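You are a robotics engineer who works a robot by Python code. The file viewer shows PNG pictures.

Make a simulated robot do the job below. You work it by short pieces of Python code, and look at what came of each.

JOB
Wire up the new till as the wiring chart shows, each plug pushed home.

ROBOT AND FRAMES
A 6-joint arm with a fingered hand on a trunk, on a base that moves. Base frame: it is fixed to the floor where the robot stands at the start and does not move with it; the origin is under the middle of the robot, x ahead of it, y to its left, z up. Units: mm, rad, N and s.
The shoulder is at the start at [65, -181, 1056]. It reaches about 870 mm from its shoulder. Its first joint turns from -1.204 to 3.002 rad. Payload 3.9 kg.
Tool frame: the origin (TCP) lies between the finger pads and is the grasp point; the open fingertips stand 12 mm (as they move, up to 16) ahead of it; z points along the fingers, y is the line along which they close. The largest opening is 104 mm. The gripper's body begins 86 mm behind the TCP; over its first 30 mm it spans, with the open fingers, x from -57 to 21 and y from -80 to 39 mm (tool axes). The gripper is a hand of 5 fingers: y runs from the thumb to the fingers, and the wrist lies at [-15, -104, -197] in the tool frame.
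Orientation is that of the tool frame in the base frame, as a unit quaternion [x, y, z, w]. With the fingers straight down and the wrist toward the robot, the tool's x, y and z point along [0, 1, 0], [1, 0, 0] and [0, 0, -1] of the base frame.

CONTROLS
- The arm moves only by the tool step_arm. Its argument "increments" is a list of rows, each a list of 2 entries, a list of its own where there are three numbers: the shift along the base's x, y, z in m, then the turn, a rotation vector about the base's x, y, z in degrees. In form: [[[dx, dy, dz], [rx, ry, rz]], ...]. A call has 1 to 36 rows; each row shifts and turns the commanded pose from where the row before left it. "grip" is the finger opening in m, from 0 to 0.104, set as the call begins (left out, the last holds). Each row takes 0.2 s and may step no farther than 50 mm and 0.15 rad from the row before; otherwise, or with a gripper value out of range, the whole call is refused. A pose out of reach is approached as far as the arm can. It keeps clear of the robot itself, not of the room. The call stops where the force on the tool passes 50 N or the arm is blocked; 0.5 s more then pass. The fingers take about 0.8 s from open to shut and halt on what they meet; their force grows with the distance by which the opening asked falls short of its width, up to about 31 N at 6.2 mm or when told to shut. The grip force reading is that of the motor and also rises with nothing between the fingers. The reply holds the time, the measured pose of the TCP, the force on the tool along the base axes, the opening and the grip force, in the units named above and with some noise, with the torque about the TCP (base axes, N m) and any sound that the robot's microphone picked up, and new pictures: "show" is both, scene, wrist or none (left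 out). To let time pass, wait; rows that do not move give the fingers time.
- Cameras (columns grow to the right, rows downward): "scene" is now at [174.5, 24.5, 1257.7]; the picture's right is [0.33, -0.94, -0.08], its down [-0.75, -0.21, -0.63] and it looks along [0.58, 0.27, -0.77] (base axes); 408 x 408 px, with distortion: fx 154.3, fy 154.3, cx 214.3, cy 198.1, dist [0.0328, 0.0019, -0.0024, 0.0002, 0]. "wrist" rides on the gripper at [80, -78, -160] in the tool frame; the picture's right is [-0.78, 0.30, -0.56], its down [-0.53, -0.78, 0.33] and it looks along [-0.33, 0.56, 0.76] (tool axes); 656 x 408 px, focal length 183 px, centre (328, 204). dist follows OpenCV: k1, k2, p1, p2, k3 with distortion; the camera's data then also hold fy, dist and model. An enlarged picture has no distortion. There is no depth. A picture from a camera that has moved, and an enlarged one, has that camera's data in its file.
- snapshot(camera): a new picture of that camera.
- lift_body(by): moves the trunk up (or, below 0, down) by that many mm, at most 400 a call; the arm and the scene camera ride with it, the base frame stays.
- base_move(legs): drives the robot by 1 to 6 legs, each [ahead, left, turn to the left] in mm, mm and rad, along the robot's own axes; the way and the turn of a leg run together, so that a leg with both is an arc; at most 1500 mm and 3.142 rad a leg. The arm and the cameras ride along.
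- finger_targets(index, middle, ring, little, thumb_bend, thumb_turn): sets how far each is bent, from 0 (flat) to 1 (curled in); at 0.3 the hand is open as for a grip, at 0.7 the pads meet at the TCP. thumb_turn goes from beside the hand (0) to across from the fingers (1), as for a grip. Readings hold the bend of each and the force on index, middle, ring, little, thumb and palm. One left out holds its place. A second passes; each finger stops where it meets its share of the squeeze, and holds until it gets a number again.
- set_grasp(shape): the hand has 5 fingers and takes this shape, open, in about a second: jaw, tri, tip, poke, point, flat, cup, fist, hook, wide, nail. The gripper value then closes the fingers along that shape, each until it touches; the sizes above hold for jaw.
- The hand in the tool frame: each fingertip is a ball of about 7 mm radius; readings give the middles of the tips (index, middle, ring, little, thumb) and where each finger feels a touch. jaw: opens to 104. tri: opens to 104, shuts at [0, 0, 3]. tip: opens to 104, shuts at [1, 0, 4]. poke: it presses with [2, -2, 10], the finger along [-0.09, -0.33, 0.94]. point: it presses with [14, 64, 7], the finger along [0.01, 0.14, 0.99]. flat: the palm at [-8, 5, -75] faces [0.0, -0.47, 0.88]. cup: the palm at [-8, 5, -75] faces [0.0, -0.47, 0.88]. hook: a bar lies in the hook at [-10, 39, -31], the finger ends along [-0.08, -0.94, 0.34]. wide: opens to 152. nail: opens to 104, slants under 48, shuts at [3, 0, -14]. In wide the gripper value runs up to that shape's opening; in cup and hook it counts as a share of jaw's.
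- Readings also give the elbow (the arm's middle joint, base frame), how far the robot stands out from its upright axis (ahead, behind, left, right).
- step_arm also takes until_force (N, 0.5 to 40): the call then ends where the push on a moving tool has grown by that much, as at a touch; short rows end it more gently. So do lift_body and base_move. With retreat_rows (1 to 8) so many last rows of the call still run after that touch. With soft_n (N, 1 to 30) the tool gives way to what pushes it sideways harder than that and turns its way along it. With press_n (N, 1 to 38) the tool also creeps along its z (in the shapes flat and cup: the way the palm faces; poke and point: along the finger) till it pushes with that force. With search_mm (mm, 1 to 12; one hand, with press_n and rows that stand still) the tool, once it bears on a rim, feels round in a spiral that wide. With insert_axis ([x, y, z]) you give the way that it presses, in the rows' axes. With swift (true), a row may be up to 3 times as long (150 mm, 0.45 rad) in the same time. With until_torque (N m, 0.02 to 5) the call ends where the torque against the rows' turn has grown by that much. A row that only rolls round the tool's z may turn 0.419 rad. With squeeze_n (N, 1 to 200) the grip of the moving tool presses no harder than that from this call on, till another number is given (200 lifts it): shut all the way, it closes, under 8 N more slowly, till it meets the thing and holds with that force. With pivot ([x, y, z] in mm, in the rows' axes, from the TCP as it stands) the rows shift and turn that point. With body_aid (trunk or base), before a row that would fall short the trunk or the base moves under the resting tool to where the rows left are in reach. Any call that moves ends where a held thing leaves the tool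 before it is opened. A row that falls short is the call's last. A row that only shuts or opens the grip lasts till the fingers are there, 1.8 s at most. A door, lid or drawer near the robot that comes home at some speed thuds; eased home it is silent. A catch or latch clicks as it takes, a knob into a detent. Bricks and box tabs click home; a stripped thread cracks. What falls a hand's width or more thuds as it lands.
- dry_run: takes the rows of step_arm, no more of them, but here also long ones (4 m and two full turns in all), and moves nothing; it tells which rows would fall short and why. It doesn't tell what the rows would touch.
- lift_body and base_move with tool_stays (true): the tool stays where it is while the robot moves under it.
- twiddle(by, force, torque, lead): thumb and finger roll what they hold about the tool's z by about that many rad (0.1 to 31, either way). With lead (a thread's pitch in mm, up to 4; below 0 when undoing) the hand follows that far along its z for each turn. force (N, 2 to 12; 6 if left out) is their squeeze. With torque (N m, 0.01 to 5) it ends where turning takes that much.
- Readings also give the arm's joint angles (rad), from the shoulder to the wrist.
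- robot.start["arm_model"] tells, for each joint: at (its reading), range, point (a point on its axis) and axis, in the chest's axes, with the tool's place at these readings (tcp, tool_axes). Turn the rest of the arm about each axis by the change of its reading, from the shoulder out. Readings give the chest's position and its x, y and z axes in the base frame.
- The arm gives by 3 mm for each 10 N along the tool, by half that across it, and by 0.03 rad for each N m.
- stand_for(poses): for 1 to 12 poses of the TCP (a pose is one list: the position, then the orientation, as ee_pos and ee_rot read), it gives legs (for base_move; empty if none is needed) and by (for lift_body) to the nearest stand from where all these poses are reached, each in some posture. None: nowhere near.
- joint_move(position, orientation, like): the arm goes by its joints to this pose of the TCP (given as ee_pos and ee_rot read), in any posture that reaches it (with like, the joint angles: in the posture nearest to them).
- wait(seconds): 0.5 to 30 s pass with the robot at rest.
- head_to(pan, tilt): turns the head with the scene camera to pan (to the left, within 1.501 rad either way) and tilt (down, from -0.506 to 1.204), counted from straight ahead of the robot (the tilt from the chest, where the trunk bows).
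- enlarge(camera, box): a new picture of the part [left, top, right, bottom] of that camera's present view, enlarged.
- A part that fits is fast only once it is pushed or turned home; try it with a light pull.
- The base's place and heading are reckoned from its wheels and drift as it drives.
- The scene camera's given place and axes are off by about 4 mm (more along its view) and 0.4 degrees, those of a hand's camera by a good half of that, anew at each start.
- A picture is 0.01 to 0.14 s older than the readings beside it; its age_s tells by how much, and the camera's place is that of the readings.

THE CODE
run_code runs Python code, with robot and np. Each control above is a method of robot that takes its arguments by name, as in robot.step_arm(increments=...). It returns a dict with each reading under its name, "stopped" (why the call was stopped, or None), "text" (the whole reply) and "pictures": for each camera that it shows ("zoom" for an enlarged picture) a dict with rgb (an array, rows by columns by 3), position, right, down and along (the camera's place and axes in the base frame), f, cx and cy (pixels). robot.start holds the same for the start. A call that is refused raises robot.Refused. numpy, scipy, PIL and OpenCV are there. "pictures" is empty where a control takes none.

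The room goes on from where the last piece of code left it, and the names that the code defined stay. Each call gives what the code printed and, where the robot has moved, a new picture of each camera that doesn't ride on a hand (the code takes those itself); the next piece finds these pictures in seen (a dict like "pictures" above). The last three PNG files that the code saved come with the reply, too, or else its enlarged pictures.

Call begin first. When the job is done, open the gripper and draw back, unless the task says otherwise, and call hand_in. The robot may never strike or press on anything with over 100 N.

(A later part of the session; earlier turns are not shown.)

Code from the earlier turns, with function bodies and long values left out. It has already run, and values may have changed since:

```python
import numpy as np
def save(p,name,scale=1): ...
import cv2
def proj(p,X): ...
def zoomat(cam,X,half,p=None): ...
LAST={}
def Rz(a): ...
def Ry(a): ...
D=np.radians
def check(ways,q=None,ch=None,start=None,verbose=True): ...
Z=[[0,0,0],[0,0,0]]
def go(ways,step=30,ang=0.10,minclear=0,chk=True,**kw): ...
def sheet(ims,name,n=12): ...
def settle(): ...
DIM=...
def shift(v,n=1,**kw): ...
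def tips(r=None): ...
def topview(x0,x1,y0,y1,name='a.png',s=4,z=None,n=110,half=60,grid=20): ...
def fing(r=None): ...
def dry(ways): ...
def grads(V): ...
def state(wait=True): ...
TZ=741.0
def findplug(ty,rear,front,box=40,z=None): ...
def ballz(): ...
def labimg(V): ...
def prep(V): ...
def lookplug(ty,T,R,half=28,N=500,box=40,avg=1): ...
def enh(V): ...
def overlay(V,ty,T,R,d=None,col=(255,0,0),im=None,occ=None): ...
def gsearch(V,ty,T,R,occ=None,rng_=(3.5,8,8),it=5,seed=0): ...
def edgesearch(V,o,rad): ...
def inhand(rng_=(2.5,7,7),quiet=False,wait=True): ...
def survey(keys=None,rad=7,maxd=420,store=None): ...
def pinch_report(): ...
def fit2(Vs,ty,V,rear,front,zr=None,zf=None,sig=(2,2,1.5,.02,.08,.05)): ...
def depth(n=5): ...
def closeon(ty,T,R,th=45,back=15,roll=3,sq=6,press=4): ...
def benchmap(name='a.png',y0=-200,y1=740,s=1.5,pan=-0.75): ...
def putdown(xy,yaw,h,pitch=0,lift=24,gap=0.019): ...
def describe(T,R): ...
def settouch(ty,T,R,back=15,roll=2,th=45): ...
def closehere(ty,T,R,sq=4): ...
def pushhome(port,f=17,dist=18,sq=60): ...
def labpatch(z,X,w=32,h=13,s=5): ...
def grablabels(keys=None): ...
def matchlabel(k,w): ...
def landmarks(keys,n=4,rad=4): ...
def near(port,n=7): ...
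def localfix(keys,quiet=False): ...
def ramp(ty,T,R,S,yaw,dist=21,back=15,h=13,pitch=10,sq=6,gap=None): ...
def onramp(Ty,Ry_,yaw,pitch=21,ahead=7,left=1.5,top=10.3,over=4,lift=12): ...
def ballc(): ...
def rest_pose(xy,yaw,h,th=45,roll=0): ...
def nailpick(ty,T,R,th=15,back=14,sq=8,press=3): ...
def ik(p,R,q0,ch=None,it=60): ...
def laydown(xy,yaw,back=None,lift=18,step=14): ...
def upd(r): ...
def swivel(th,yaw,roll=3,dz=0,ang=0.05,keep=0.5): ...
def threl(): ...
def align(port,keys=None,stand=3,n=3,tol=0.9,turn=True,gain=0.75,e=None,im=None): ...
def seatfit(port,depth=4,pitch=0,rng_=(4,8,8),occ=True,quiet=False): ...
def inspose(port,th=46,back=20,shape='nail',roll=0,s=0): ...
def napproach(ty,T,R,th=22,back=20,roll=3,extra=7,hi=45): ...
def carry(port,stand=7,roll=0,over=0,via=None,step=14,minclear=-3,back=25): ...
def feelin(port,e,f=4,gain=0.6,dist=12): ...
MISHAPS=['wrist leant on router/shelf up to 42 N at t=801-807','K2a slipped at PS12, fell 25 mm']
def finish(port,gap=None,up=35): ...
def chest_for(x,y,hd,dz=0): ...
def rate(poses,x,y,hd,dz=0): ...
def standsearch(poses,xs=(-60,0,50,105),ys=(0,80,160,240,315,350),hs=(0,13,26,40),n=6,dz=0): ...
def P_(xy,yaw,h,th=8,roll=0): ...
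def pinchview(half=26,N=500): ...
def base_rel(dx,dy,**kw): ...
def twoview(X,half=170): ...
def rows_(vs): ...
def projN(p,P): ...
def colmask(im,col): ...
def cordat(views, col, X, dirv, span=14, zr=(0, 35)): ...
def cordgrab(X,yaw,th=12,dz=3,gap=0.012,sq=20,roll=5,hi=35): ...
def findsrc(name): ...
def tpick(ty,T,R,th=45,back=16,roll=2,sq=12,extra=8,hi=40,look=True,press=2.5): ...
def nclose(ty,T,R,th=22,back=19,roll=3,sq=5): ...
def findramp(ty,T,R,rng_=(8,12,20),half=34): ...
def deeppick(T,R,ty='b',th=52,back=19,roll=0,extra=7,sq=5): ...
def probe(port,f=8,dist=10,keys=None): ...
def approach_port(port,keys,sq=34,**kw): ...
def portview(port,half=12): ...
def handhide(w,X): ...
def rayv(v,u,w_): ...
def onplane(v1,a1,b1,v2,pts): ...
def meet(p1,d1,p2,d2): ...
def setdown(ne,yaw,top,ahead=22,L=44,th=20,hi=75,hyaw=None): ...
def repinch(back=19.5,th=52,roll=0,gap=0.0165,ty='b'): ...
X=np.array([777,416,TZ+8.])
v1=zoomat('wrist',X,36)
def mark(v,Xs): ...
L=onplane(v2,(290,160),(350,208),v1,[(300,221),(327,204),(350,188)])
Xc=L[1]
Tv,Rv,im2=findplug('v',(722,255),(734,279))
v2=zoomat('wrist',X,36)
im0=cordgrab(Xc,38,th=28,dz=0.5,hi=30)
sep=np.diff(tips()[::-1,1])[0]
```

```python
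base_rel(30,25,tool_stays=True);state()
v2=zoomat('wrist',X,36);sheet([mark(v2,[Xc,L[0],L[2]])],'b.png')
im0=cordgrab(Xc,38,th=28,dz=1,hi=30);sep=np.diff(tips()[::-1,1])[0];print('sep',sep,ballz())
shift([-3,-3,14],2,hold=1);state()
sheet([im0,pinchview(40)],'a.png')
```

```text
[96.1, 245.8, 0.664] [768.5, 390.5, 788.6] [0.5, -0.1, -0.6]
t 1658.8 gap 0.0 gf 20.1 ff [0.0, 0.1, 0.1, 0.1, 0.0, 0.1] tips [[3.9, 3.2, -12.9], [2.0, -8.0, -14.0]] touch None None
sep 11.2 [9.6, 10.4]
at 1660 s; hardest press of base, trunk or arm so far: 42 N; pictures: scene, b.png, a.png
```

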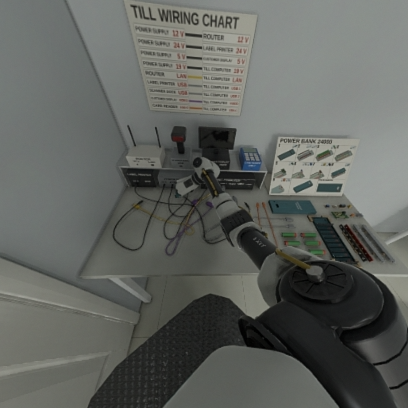

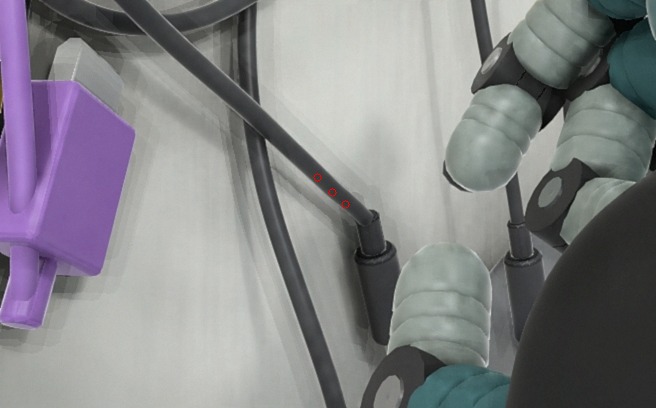

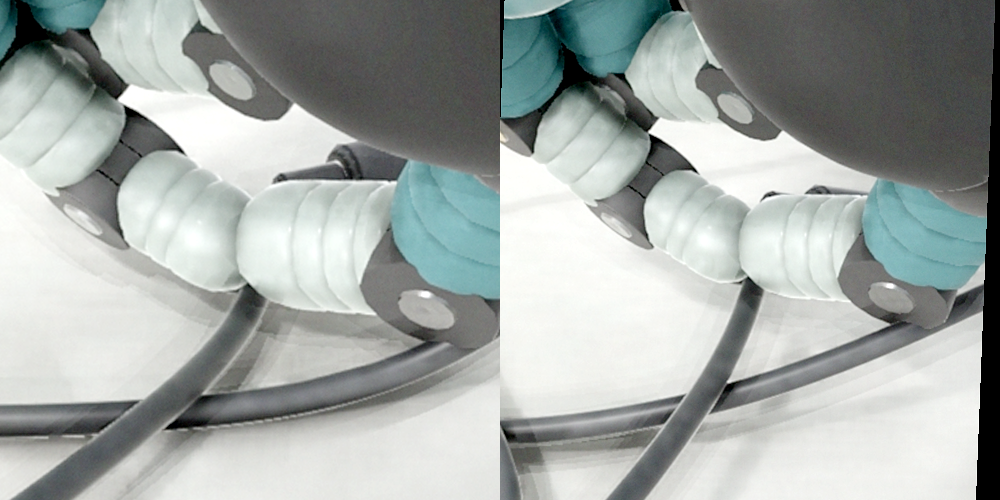

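```python
import inspect
print(state() if callable(state) else state)
for n in ['go','P_','setdown','findramp','deeppick','findplug','cordgrab']:
    try:
        print(findsrc(n))
    except Exception as e:
        print(n,e)
```

```text
eading: [96.1, 245.8, 0.664]\nstands out: [670.0, 300.0, 284.0, 460.0]\nchest position: [97.9, 243.9, 1154.5]\nchest axes: [[0.7827, 0.6136, -0.1042], [-0.6168, 0.7871, 0.0029], [0.0838, 0.062, 0.9945]]\nhead pan, tilt: [-0.649, 0.75]\nhardest press of base, trunk or arm so far: 42 N', 'time_s': 1660.6, 'ee_pos': [773.9, 417.28, 753.15], 'ee_rot': [-0.3045, 0.9196, 0.1211, 0.2166], 'wrist_force': [-0.3, -0.7, 0.2], 'mean force': [0.22, -0.18, -0.12], 'wrist_torque': [-0.01, -0.03, 0.01], 'finger_gap': 0.0, 'gripper_force': 19.7, 'shape': 'nail', 'bend': [0.76, 1.0, 1.0, 1.0, 0.5, 1.0], 'finger forces': [0.1, 0.1, 0.0, 0.0, 0.1, 0.1], 'fingertips': [[3.9, 3.2, -12.9], [-9.0, -1.6, -59.5], [-26.1, -4.4, -66.8], [-36.8, -6.4, -71.3], [2.0, -8.0, -14.0]], 'joint angles': [0.805, 0.358, 0.0, 1.058, 1.084, -1.452, -1.855], 'elbow': [482.3, 171.1, 932.7], 'trunk travel left (down, up)': [-261.0, 196.0], 'robot x, y, heading': [96.1, 245.8, 0.664], 'stands out': [670.0, 300.0, 284.0, 460.0], 'chest position': [97.9, 243.9, 1154.5], 'chest axes': [[0.7827, 0.6136, -0.1042], [-0.6168, 0.7871, 0.0029], [0.0838, 0.062, 0.9945]], 'head pan, tilt': [-0.649, 0.75], 'hardest press of base, trunk or arm so far': '42 N', 'pictures': {}, 'w': {'position': array([713.31, 257.24, 851.66]), 'right': array([0.2 , 0.43, 0.88]), 'down': array([ 0.97, -0.22, -0.11]), 'along': array([ 0.15,  0.88, -0.46]), 'f': 183.0, 'cx': 328.0, 'cy': 204.0, 'age_s': 0.027, 'rgb': array([[[ 87,  87,  86],
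        [ 88,  88,  87],
        [ 89,  89,  88],
        ...,
        [115, 117, 119],
        [114, 116, 119],
        [113, 115, 119]],

       [[ 90,  88,  87],
        [ 89,  88,  86],
        [ 89,  89,  87],
        ...,
        [114, 115, 118],
        [114, 115, 118],
        [114, 116, 119]],

       [[ 88,  88,  86],
        [ 89,  89,  87],
        [ 89,  89,  86],
        ...,
        [116, 117, 120],
        [114, 116, 118],
        [114, 116, 119]],

       ...,

       [[ 97,  99,  94],
        [ 98,  99,  95],
        [ 99, 100,  95],
        ...,
        [ 21,  20,  21],
        [ 21,  21,  22],
        [ 20,  20,  21]],

       [[ 99, 100,  95],
        [ 99, 100,  96],
        [100, 100,  96],
        ...,
        [ 21,  20,  21],
        [ 20,  20,  22],
        [ 20,  21,  22]],

       [[ 99, 100,  95],
        [ 99, 100,  96],
        [ 99, 100,  95],
        ...,
        [ 21,  21,  23],
        [ 20,  21,  23],
        [ 19,  20,  22]]], shape=(408, 656, 3), dtype=uint8)}}
[('code14', "def go(ways,step=30,ang=0.10,minclear=0,chk=True,**kw):\n    if isinstance(ways,tuple):ways=[ways]\n    if chk:\n        c=check(ways,verbose=False)\n        if c is None or c[0][0]<minclear:\n            check(ways);raise RuntimeError('check failed')\n    p0,R0=pose();rows=[]\n    for p1,R1 in ways:\n        rows+=rows_to(p0,R0,p1,R1,step,ang);p0,R0=np.asarray(p1,float),R1\n    while rows:\n        r=upd(robot.step_arm(increments=rows[:36],**kw));rows=rows[36:]\n        if r['stopped']: print('STOPPED',r['stopped']);break\n    return r\n")]
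[('code161', 'def P_(xy,yaw,h,th=8,roll=0): return rest_pose(xy,yaw,h,th=th,roll=roll)\n')]
[('code242', "def setdown(ne,yaw,top,ahead=22,L=44,th=20,hi=75,hyaw=None):\n    a=np.array([np.cos(D(yaw)),np.sin(D(yaw))]);he=np.array(ne,float)-a*ahead;hy=yaw if hyaw is None else hyaw\n    ways=[P_(he+a*31,hy,hi,th=th,roll=5),P_(he+a*31,hy,L+8,th=th,roll=5),P_(he+a*14,hy,L+3,th=th,roll=5),P_(he,hy,L-6,th=th,roll=5),P_(he,hy,top+12,th=th,roll=5)]\n    t=dry(ways).split('\\n')[0]\n    if 'every row' not in t: raise RuntimeError(t)\n    go(ways[:1],step=14,minclear=3,until_force=3);go(ways[1:],step=6,minclear=3,until_force=2.5);state();im=pinchview(50)\n    shift([0,0,-3],3,until_force=1.5);upd(robot.step_arm(increments=[Z]*3,grip=0.012));shift([0,0,20],2)\n    return im\n")]
[('code204', "def findramp(ty,T,R,rng_=(8,12,20),half=34):\n    V=lookplug(ty,T,R,half=half,box=48);V['pol']=False;oc=thumbocc(V)\n    T0,R0,sc,b=gsearch(V,ty,T,R,oc,rng_);T0,R0,sc,b2=gsearch(V,ty,T0,R0,oc,(1.5,5,5));print('score %.2f'%sc,b.round(1))\n    d=T0-V['position'];d/=np.linalg.norm(d);pit=np.arcsin(-R0[2,0]);hf=max(DIM[ty]['H']/2*np.cos(pit),DIM[ty]['Ht']/2+(DIM[ty]['Lt']-1.5)*np.sin(pit))\n    T0=T0+d*(TZ+hf-T0[2])/d[2]\n    T0,R0,_,x=fit(V,ty,T0,R0,[1,1,.3,.01,.05,.05],rads=(5,4,3,2),occ=oc);describe(T0,R0)\n    return T0,R0,overlay(V,ty,T0,R0)\n")]
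[('code206', "def deeppick(T,R,ty='b',th=52,back=19,roll=0,extra=7,sq=5):\n    if LAST['shape']!='tip':upd(robot.set_grasp(shape='tip'))\n    upd(robot.step_arm(increments=[Z],grip=(DIM[ty]['W']+extra)/1000))\n    pg,Rg=pose3(T,R,th=th,back=back,dz=0,roll=roll);ways=[(pg+[-8,0,38],Rg),(pg+[-3,0,15],Rg)]\n    t=dry(ways+[(pg,Rg)]).split('\\n')[0]\n    if 'every row' not in t: raise RuntimeError(t)\n    c=check(ways+[(pg-[0,0,2],Rg)],verbose=False)\n    if c is None or c[0][0]<(3 if c[0][2]!='table' else -6): raise RuntimeError('tight %s'%(c,))\n    go(ways,minclear=-6,step=20);settle();state()\n    V=lookplug(ty,T,R);V['pol']=False;oc=thumbocc(V);T0,R0,sc,b=gsearch(V,ty,T,R,oc,(3,3,3))\n    d=T0-V['position'];d/=np.linalg.norm(d);T0=T0+d*np.clip((T[2]-T0[2])/d[2],-3,3)*0.7\n    T,R,_,x=fit(V,ty,T0,R0,[.5,.5,.3,.01,.02,.03],rads=(4,3,2),occ=oc);print('score %.2f'%sc,end=' ');describe(T,R);im0=overlay(V,ty,T,R)\n    pg,Rg=pose3(T,R,th=th,back=back,dz=0,roll=roll);hz=(pg+Rg@BALL)[2]-TZ\n    go((pg+[0,0,4]-Rg[:,1]*tips().mean(0)[1],Rg),chk=False,step=6);state(False);p,Rm=pose();e=R.T@(p+Rm@tips().mean(0)-T);print('before descent',e)\n    v=-R[:,0]*(e[0]+back)*0.7-R[:,1]*e[1]*0.5;v[2]=0;dn=(p+Rm@tips().mean(0))[2]-(TZ+max(hz-1.5,4))\n    shift(v-[0,0,dn],8,until_force=1.5);state();print('balls',ballz(),'axis h %.1f'%hz)\n    closehere(ty,T,R,sq=sq);d=depth(2)\n    im1,V=inhand(rng_=(3,6,8));print('threl',threl())\n    return [im0,im1],d\n")]
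[('code39', "def findplug(ty,rear,front,box=40):\n    zz=TZ+DIM[ty]['H']/2;a=np.r_[rear,zz];b=np.r_[front,zz];X=(a+b)/2\n    V=virt(zoomat('wrist',X,box),X,32,400,up=(1,0,0) if abs(ray(snap('wrist'),328,204)[1][2])>0.55 else (0,0,1))\n    R=Rz(np.arctan2(*(b-a)[1::-1]));T=X+R[:,0]*DIM[ty]['L']/2\n    T,R,_,x=fit(V,ty,T,R,[3,3,.2,.01,.03,.1],rads=(20,14,10,7,5,4,3));print('plug',T,'yaw %.1f'%yawof(R),x)\n    return T,R,overlay(V,ty,T,R)\n"), ('code80', "def findplug(ty,rear,front,box=40,z=None):\n    zz=z or TZ+DIM[ty]['H']/2;a=np.r_[rear,zz];b=np.r_[front,zz];X=(a+b)/2\n    z_=zoomat('wrist',X,box);d=X-z_['position']\n    V=virt(z_,X,32,400,up=(1,0,0) if abs(d[2])/np.linalg.norm(d)>0.75 else (0,0,1))\n    R=Rz(np.arctan2(*(b-a)[1::-1]));T=X+R[:,0]*DIM[ty]['L']/2\n    T,R,_,x=fit(V,ty,T,R,[3,3,.3,.01,.015,.1],rads=(20,14,10,7,5,4,3),cre=False);print('plug',T,'yaw %.1f'%yawof(R),x)\n    return T,R,overlay(V,ty,T,R)\n")]
[('code186', "def cordgrab(X,yaw,th=12,dz=3,gap=0.012,sq=20,roll=5,hi=35):\n    if LAST['shape']!='nail':upd(robot.set_grasp(shape='nail'))\n    upd(robot.step_arm(increments=[Z],grip=gap));h=max(7.5,X[2]-TZ+dz);pa,Ra=rest_pose(X[:2],yaw,h,th=th,roll=roll)\n    pa=pa-Ra[:,2]*0+(-(Ra[:,2]*[1,1,0])*min(6,h-(X[2]-TZ)))\n    t=dry([(pa+[0,0,hi],Ra),(pa,Ra)]).split('\\n')[0]\n    if 'every row' not in t: raise RuntimeError(t)\n    c=check([(pa+[0,0,hi],Ra),(pa,Ra)],verbose=False)\n    if c is None or (c[0][0]<4 and c[0][2]!='table'): raise RuntimeError('tight %s'%(c,))\n    go([(pa+[0,0,hi],Ra),(pa+[0,0,12],Ra)],minclear=-3);settle();state()\n    if h>9:\n        go((pa-Ra[:,1]*tips().mean(0)[1],Ra),chk=False,step=5);upd(robot.step_arm(increments=[Z]*4,grip=0.0,squeeze_n=sq))\n    else:\n        go((pa+[0,0,4]-Ra[:,1]*tips().mean(0)[1],Ra),chk=False);shift([0,0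,-9],9,until_force=2.5)\n        upd(robot.step_arm(increments=[Z]*2,press_n=3,insert_axis=[0,0,-1]))\n        upd(robot.step_arm(increments=[Z]*4,grip=0.0,squeeze_n=8,press_n=3,insert_axis=[0,0,-1]));shift([0,0,5],4)\n        upd(robot.step_arm(increments=[Z],grip=0.0,squeeze_n=sq))\n    state();fing();return pinchview(32)\n")]
at 1661 s; hardest press of base, trunk or arm so far: 42 N; pictures: scene
```

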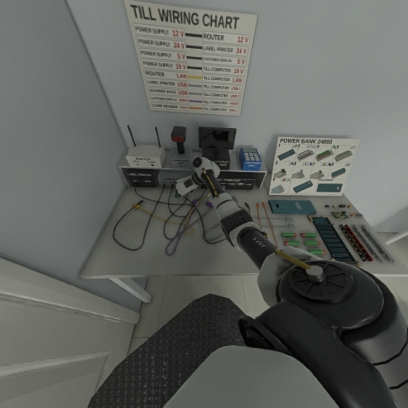

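```python
def src(n):
    try:
        l=findsrc(n); print(l[-1][1])
    except Exception as e: print(n,e)
for n in ['state','rest_pose','pinchview','topview','carry','approach_port','align','tiperr','feelin','probe','pushhome','finish','inhand','depth','closehere','tpick','benchmap','save','sheet','zoomat','cordat','onplane','mark','check','base_rel','base_to','held','threl','go_tip','straighten','inspose','standsearch','survey','register','localfix','twoview','laydown','repinch']:
    src(n)
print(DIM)
```

```text
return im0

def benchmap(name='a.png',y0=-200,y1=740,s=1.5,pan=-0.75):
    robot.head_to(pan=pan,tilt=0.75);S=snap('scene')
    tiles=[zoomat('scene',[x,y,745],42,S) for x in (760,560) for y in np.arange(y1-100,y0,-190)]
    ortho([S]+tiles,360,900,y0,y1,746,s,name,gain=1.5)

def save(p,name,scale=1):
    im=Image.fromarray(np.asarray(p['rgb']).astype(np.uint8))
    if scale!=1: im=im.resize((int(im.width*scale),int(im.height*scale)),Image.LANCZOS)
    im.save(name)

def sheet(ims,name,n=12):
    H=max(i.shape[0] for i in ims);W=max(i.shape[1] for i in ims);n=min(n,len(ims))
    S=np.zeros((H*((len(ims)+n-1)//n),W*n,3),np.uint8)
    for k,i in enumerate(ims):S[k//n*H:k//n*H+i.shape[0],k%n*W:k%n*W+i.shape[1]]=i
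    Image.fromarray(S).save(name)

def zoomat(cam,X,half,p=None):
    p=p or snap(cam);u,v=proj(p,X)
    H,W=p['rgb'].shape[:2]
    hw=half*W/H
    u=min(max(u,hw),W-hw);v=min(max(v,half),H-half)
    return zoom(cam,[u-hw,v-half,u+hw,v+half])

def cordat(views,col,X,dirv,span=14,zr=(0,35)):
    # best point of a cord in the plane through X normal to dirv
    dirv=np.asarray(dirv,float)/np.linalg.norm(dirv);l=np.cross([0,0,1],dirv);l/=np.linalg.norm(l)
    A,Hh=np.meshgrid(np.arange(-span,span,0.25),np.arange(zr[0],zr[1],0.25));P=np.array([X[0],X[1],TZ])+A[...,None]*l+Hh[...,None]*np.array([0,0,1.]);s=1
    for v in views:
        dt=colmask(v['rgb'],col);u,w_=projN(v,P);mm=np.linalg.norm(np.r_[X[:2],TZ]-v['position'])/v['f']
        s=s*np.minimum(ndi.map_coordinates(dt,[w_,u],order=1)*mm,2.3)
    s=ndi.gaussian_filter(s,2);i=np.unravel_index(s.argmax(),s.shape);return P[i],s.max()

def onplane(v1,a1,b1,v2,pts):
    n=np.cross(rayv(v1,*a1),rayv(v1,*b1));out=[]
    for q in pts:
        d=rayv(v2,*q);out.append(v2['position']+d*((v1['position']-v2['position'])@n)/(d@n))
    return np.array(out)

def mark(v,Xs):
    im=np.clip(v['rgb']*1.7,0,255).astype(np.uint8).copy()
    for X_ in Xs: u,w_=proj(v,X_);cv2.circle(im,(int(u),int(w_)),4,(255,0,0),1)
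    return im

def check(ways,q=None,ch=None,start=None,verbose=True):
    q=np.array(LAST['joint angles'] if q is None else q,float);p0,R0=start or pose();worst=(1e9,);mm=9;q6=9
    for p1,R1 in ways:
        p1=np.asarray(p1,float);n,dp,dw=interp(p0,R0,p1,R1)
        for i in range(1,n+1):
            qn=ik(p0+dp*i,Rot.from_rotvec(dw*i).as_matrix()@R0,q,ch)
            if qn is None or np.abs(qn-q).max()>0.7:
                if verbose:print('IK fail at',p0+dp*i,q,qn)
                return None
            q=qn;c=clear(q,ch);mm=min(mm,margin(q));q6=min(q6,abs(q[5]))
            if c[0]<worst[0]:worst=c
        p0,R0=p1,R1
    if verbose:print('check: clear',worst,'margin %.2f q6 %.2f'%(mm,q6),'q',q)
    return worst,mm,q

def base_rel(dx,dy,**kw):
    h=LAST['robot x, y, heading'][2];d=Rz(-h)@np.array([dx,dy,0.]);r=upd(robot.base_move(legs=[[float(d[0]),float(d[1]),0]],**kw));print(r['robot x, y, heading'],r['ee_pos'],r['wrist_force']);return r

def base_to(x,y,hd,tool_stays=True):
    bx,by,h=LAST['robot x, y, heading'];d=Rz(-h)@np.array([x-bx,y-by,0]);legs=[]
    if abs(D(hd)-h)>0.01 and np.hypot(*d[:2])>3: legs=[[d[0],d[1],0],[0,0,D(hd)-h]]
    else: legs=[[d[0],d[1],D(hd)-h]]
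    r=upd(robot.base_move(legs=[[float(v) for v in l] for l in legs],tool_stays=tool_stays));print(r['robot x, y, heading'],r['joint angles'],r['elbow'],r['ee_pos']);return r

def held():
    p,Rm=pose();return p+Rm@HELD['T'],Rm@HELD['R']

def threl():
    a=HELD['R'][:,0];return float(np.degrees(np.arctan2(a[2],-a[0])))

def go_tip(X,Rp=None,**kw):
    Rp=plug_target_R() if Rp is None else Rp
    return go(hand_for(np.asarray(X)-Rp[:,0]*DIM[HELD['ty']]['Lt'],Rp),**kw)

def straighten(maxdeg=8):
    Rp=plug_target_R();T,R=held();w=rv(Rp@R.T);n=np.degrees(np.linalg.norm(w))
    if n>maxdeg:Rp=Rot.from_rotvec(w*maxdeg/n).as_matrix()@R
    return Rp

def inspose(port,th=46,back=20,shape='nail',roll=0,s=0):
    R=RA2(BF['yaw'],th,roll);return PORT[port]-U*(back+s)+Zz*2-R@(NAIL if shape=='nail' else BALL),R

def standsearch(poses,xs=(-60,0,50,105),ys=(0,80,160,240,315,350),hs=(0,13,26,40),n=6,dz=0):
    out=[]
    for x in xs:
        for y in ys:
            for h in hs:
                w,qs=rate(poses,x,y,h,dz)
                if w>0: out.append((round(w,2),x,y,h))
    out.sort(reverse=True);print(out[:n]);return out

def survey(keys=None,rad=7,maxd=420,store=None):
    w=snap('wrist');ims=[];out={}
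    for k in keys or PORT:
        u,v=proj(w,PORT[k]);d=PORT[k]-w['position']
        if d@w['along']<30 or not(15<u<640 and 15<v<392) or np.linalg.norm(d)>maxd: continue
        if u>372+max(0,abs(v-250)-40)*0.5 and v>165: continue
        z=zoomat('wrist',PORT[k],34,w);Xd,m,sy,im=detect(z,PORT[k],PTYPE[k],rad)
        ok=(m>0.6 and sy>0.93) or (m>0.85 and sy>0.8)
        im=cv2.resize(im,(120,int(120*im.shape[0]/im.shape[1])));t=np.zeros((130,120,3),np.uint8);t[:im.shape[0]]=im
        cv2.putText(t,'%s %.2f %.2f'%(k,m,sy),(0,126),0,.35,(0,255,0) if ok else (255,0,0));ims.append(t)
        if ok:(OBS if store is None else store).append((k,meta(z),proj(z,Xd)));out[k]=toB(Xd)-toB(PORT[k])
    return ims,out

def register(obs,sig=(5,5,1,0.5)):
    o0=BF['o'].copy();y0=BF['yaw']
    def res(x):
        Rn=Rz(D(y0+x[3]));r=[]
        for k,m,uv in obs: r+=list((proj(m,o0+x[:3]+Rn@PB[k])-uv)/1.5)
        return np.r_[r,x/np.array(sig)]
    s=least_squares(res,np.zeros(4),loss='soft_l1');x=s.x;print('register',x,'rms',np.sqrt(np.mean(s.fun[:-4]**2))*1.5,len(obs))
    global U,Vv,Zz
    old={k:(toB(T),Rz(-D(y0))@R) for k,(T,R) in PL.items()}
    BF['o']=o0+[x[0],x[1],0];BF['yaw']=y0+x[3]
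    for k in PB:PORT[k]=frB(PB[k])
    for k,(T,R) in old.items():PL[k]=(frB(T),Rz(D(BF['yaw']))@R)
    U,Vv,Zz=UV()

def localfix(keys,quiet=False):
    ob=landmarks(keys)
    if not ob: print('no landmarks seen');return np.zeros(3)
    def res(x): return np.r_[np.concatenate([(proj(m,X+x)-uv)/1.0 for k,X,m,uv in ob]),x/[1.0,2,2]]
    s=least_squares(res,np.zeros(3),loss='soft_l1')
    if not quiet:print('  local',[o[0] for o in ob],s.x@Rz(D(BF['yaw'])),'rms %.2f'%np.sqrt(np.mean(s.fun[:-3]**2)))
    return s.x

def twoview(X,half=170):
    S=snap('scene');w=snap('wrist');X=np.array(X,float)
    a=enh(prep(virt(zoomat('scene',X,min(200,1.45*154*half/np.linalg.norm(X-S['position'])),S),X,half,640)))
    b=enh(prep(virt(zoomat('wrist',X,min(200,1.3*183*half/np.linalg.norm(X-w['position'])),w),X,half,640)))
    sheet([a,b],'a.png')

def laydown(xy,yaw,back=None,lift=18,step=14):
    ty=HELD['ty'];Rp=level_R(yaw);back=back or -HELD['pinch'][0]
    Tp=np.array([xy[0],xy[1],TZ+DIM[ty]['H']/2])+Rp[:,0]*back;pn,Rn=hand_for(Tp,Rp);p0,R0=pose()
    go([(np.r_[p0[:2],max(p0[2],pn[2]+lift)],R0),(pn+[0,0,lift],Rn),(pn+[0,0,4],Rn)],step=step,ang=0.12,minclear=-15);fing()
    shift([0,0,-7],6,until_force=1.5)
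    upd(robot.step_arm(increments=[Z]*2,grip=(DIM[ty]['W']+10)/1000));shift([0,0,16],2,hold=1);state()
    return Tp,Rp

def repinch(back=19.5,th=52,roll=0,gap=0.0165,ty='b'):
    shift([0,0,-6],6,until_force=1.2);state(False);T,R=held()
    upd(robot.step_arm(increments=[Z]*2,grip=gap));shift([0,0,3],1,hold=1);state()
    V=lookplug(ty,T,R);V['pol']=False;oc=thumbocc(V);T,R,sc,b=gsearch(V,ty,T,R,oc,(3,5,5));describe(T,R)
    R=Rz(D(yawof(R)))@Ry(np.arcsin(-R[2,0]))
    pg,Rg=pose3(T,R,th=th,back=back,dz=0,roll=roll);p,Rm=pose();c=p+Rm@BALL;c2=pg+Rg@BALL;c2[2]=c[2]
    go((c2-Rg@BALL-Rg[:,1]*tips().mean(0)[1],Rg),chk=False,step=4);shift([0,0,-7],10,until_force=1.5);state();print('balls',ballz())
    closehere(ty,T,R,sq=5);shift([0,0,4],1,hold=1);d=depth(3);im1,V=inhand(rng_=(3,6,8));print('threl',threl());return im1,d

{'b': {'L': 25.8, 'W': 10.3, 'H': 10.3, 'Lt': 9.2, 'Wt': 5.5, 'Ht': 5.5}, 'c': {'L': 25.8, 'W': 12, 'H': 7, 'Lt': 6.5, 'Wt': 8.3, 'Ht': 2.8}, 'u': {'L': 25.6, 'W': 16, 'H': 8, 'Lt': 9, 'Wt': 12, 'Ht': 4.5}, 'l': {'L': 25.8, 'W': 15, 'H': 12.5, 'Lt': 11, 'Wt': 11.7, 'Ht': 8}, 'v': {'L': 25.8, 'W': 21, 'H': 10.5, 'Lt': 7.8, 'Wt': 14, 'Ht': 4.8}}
at 1661 s; hardest press of base, trunk or arm so far: 42 N; pictures: none, as the robot has not moved
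```

```python
for n in ['state','rest_pose','pinchview','topview','carry','approach_port','align','tiperr','feelin','probe','pushhome','finish']:
    src(n)
```

```text
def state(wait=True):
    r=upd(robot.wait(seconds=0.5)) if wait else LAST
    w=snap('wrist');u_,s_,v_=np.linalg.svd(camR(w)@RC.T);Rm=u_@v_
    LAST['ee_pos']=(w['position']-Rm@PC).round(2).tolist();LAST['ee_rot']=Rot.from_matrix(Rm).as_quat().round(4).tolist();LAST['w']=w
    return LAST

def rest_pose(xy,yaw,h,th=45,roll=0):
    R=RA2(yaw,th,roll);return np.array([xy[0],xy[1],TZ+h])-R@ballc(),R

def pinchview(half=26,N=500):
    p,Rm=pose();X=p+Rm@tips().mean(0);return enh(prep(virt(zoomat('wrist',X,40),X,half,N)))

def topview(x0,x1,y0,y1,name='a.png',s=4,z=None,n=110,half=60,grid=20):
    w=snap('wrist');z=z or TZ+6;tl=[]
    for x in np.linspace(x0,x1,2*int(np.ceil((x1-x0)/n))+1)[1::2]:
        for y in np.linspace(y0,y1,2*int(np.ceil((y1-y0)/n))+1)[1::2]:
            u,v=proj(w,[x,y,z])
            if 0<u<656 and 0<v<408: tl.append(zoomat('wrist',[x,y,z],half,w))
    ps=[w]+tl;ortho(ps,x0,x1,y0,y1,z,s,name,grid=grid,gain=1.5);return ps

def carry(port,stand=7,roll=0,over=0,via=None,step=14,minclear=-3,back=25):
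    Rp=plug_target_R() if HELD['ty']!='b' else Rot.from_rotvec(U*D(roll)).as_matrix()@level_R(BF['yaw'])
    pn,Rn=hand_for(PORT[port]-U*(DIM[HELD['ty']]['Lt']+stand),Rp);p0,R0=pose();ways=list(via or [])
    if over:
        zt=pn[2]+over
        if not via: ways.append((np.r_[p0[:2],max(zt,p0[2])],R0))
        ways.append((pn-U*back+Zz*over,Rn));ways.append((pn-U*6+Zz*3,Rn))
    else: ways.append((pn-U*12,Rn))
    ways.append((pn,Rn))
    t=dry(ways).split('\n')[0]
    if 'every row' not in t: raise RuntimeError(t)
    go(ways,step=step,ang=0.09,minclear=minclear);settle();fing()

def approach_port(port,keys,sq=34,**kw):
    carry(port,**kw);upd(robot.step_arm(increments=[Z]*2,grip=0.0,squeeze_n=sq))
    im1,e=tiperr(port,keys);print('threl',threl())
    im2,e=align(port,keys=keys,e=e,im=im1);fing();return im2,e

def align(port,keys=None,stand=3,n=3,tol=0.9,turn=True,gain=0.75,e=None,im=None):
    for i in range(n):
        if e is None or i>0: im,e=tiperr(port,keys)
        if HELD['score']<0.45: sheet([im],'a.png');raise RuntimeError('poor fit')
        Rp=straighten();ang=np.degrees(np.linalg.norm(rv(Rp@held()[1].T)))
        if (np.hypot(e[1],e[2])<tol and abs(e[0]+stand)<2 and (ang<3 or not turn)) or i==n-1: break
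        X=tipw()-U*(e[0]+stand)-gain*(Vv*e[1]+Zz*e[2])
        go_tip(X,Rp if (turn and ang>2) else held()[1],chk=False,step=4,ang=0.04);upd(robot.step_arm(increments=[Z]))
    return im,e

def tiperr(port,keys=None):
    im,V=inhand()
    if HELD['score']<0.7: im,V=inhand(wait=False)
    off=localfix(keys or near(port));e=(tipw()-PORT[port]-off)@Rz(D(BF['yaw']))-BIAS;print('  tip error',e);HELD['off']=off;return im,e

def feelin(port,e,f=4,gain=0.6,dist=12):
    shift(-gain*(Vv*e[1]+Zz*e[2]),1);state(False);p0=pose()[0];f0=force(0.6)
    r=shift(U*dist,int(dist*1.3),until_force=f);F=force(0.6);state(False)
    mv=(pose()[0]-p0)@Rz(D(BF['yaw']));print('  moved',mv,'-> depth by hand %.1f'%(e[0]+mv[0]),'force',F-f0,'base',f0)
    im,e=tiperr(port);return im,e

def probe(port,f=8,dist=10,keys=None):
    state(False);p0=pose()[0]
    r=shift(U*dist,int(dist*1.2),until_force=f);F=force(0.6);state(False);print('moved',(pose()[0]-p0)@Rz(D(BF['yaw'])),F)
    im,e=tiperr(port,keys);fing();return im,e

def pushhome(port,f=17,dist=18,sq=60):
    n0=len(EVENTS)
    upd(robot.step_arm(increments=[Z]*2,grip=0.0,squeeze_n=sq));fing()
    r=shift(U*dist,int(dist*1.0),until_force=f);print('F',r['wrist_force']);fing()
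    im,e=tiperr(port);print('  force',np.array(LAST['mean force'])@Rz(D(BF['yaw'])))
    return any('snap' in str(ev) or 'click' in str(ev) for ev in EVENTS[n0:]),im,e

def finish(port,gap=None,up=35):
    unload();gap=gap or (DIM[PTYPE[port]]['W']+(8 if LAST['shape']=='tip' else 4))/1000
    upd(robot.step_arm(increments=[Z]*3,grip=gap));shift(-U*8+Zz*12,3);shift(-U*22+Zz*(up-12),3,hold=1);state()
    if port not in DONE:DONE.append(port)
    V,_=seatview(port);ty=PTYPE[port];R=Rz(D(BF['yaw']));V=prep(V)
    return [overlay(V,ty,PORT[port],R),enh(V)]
at 1661 s; hardest press of base, trunk or arm so far: 42 N; pictures: none, as the robot has not moved
```

```python
for n in ['inhand','depth','closehere','tpick','pose3','shift','upd','dry','lookplug','describe','portview','seatfit','grablabels','landmarks','RA2','rayv','meet','fing','ballz','virt','zoom','snap']:
    src(n)
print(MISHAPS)
```

```text
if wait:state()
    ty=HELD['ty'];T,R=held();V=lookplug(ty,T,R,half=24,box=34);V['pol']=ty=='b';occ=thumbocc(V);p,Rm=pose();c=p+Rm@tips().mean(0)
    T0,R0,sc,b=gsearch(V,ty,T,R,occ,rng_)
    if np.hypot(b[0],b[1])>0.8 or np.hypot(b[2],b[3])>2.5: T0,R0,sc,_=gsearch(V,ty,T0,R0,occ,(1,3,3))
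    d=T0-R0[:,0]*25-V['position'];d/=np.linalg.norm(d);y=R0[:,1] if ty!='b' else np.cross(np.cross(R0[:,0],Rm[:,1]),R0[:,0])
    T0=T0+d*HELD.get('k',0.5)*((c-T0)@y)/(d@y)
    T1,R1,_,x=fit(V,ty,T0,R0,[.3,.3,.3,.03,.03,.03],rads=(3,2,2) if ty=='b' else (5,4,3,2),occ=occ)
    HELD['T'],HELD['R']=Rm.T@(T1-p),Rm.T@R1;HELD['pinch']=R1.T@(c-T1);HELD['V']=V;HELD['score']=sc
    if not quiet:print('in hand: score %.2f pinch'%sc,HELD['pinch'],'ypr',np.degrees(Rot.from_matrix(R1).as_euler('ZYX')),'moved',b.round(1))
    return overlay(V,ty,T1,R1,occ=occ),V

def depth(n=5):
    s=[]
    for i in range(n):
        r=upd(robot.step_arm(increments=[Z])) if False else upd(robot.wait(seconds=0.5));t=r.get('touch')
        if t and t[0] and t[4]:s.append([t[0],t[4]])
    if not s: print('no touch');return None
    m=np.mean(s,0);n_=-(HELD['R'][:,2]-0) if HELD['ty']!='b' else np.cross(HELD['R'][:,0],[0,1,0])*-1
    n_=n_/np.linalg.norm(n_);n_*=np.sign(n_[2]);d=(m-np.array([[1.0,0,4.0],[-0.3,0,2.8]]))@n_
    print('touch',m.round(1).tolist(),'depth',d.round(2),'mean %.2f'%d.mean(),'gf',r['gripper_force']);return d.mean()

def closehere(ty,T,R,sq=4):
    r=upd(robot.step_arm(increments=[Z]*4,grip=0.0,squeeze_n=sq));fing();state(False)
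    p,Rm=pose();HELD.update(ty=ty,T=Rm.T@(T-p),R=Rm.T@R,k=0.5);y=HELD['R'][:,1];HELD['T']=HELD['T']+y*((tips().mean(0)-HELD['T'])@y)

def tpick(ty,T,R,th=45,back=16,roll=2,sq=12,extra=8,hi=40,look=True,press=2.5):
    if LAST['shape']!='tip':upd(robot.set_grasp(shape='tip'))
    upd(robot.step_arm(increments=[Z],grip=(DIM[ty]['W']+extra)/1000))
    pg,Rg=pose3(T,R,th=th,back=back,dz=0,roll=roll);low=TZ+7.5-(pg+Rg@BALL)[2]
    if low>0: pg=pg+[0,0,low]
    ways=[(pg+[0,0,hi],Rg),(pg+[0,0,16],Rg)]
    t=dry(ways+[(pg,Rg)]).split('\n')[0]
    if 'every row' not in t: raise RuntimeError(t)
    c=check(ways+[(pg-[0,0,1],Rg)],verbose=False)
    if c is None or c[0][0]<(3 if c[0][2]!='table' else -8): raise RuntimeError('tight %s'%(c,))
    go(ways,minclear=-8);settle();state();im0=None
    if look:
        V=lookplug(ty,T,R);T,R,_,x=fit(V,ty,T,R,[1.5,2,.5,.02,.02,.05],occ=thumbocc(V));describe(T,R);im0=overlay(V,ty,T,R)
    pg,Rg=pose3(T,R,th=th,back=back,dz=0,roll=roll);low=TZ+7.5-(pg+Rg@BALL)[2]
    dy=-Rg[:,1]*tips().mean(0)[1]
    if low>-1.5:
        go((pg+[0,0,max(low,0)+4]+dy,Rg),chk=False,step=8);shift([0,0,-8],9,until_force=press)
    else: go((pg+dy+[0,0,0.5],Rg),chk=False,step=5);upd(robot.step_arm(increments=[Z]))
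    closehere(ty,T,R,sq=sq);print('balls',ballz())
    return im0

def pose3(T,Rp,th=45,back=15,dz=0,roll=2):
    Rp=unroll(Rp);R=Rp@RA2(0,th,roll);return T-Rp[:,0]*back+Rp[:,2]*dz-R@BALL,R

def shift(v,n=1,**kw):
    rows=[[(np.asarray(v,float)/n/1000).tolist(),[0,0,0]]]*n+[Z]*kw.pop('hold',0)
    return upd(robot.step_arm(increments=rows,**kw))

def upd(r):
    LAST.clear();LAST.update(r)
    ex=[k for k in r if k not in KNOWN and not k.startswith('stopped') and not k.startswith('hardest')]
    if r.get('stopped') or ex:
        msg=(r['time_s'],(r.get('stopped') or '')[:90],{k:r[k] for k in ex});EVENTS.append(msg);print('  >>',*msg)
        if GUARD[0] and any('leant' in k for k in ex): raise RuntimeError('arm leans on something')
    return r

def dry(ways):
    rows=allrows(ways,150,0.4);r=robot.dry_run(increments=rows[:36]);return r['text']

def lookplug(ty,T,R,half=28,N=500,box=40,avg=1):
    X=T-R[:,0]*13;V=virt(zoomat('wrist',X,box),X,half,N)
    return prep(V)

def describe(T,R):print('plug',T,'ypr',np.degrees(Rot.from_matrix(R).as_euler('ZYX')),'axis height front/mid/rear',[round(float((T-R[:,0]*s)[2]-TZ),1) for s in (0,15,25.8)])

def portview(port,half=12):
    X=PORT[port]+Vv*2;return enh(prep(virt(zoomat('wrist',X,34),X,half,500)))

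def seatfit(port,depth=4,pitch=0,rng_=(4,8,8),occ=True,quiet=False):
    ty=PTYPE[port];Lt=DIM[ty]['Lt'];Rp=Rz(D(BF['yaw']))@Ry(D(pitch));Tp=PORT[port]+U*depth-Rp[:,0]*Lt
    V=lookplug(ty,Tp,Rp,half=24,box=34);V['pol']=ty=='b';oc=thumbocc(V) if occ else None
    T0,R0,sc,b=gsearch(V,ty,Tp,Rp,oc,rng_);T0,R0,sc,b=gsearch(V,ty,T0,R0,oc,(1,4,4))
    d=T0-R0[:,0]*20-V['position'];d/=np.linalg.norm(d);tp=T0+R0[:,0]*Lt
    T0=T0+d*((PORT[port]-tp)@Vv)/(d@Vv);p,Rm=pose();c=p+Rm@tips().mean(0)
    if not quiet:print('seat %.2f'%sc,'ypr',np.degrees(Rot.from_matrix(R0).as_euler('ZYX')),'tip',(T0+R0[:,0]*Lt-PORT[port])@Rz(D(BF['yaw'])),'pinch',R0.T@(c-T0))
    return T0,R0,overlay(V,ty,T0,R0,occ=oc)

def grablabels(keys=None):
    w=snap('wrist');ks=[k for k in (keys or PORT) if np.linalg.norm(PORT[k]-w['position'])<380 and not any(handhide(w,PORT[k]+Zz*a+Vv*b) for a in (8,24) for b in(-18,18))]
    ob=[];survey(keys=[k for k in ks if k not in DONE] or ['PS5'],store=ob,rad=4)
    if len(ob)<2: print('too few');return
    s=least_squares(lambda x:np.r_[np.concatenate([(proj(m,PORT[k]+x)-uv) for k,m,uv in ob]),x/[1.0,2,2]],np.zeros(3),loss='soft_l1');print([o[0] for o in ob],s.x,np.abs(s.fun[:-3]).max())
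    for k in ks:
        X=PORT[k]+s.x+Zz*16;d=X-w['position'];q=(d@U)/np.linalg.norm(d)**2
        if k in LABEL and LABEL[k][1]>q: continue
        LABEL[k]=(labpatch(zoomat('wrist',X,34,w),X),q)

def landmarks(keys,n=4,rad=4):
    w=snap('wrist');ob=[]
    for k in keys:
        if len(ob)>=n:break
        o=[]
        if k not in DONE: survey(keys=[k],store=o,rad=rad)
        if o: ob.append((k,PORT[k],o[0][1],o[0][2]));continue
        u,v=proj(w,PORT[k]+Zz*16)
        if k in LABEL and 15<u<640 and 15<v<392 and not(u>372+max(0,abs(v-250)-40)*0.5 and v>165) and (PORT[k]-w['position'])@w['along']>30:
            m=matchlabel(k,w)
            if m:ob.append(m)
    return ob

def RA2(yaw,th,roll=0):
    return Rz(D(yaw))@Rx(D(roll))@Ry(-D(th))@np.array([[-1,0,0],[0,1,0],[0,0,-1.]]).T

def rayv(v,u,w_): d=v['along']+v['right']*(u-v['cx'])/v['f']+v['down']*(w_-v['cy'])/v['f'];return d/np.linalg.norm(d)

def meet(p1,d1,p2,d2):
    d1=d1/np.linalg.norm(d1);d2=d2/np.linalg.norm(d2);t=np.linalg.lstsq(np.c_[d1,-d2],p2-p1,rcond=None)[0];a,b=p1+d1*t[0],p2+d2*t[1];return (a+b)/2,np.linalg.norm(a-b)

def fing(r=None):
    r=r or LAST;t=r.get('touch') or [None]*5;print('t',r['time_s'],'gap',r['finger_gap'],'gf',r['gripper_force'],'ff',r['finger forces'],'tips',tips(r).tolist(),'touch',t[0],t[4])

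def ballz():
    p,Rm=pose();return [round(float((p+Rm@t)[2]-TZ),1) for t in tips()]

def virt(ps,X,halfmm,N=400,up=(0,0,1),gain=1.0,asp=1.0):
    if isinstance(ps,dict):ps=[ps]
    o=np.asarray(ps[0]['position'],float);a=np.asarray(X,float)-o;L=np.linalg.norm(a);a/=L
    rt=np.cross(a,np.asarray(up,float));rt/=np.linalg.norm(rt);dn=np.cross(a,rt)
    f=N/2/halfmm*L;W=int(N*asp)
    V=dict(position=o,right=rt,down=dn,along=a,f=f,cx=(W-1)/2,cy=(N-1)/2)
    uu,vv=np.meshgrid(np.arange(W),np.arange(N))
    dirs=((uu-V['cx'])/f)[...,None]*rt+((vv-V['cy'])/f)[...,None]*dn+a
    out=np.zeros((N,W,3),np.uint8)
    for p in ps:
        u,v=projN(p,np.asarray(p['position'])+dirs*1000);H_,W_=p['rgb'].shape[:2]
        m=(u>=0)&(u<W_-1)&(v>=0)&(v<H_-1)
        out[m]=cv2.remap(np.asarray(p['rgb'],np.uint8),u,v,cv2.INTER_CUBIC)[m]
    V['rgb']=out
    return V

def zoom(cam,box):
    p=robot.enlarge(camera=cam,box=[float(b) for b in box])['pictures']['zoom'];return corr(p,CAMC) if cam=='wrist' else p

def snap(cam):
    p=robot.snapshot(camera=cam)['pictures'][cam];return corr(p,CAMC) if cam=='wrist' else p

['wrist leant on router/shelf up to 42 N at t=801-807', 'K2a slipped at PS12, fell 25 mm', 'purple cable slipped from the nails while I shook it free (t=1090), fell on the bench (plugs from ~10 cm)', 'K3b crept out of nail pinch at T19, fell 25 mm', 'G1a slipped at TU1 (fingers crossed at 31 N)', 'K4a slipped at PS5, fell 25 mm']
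at 1661 s; hardest press of base, trunk or arm so far: 42 N; pictures: none, as the robot has not moved
```

```python
_=state()
ways=[P_((760,405),35,45,th=28,roll=5),P_((735,385),25,85,th=26,roll=5),P_((740,300),0,85,th=26,roll=5)]
print(dry(ways).split('\n')[0]);print(check(ways))
go(ways,step=14,minclear=3,until_force=3);_=state();fing()
a=pinchview(60);sheet([a],'a.png');save(LAST['w'],'b.png',1.5)
```

```text
every row is in reach
check: clear (34.3, 'wrist', 'upper') margin 0.55 q6 1.15 q [ 0.29  0.67  0.    1.85  0.91 -1.15 -0.86]
((34.3, 'wrist', 'upper'), np.float64(0.5459517208928855), array([ 0.29,  0.67,  0.  ,  1.85,  0.91, -1.15, -0.86]))
t 1668.8 gap 0.0 gf 19.7 ff [0.0, 0.0, 0.0, 0.1, 0.0, 0.0] tips [[4.3, 2.3, -13.0], [0.8, -8.3, -14.8]] touch None None
at 1669 s; hardest press of base, trunk or arm so far: 42 N; pictures: scene, a.png, b.png
```

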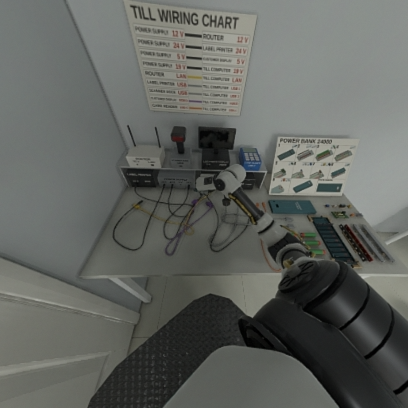

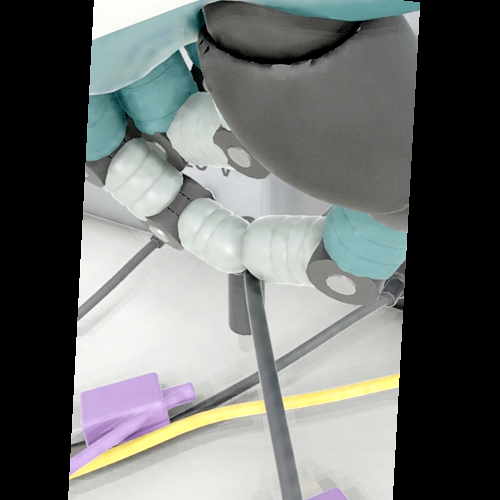

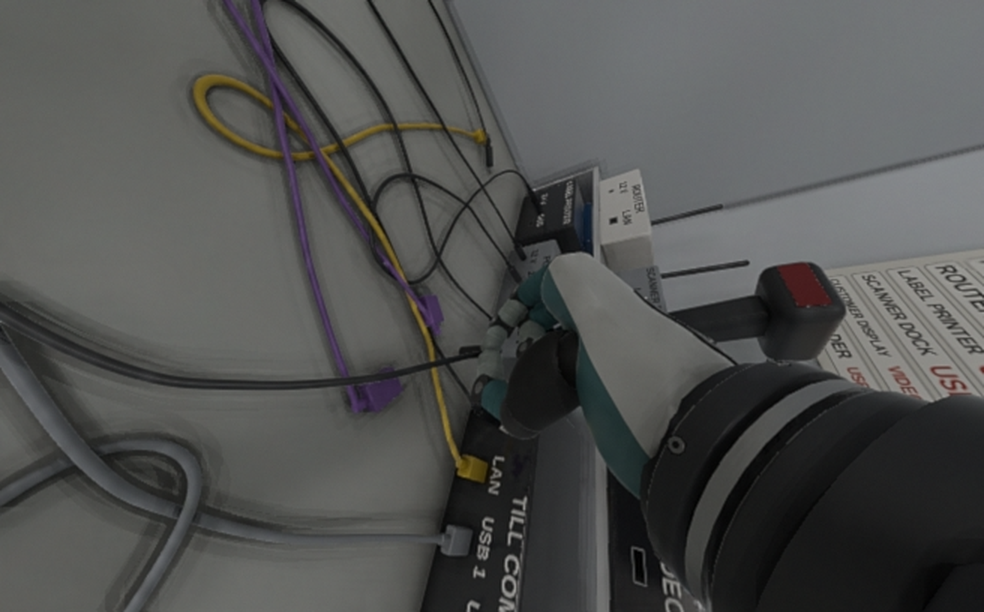

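```python
c=np.array([734,266.]);a=np.array([np.cos(D(61)),np.sin(D(61))])
Tb,Rb,im=findplug('v',c-a*13,c+a*13);describe(Tb,Rb);print(Tb-Rb[:,0]*13)
sheet([im],'a.png');topview(660,840,180,400,'b.png',s=4);None
```

```text
plug [740.98 276.97 746.67] yaw 60.2 [ 0.09 -0.5   0.11 -0.   -0.02 -0.01]
plug [740.98 276.97 746.67] ypr [60.18 -0.9  -0.16] axis height front/mid/rear [5.7, 5.4, 5.3]
[734.52 265.69 746.47]
at 1669 s; hardest press of base, trunk or arm so far: 42 N; pictures: a.png, b.png
```

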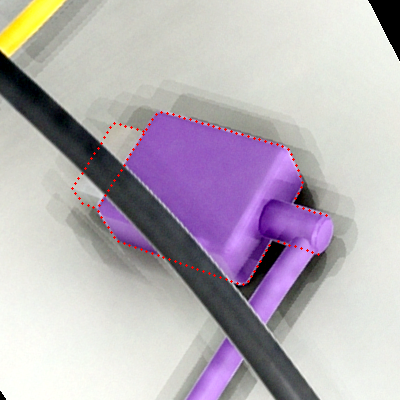

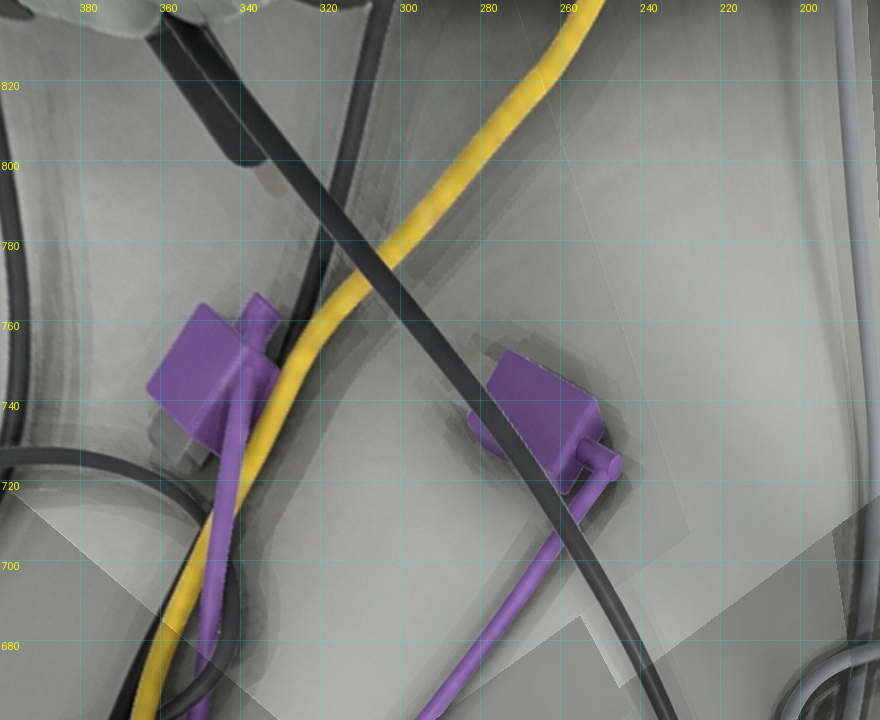

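```python
im=setdown((751,258.5),-22,10.5,th=26)
_=state();a=pinchview(50);sheet([im,a],'a.png');topview(690,820,200,320,'b.png',s=5);None
```

```text
at 1679 s; hardest press of base, trunk or arm so far: 42 N; pictures: scene, a.png, b.png
```

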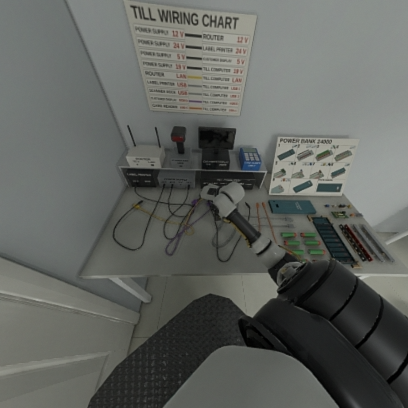

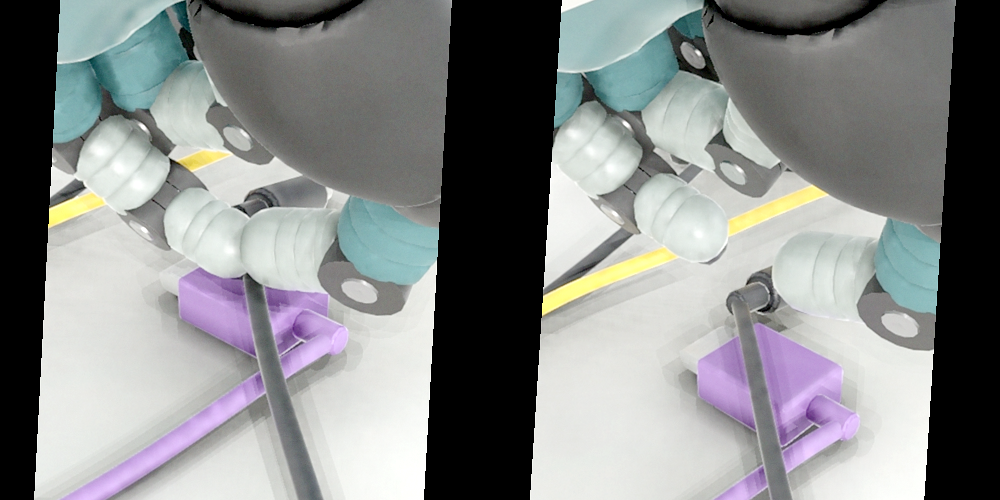

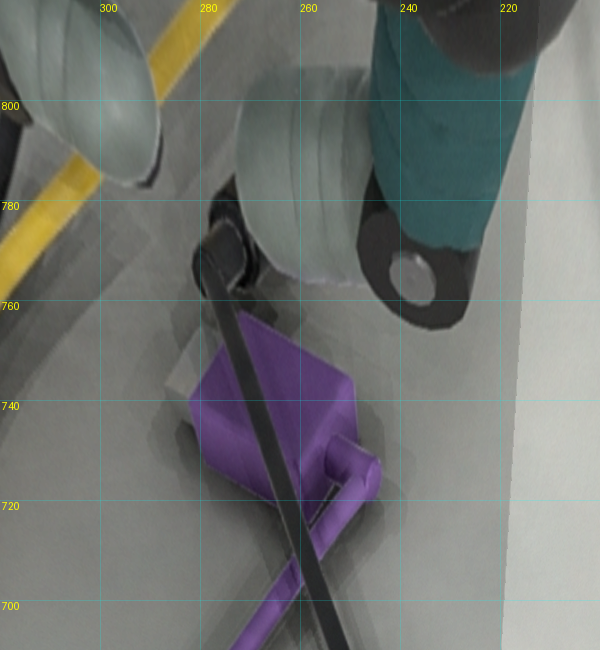

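```python
shift([-10,0,22],2,hold=1);_=state()
R0=Rz(D(-22))@Ry(D(12));T0=np.array([784,245,TZ+5.2])
T,R,im=findramp('b',T0,R0,rng_=(10,14,25))
sheet([im,pinchview(70)],'a.png');topview(690,820,200,320,'b.png',s=5);None
```

```text
score 0.38 [-10.3  -4.9   3.8  -0.6   0. ]
plug [790.13 254.29 746.46] ypr [-25.82  13.49  -0.97] axis height front/mid/rear [5.5, 9.0, 11.5]
at 1681 s; hardest press of base, trunk or arm so far: 42 N; pictures: scene, a.png, b.png
```

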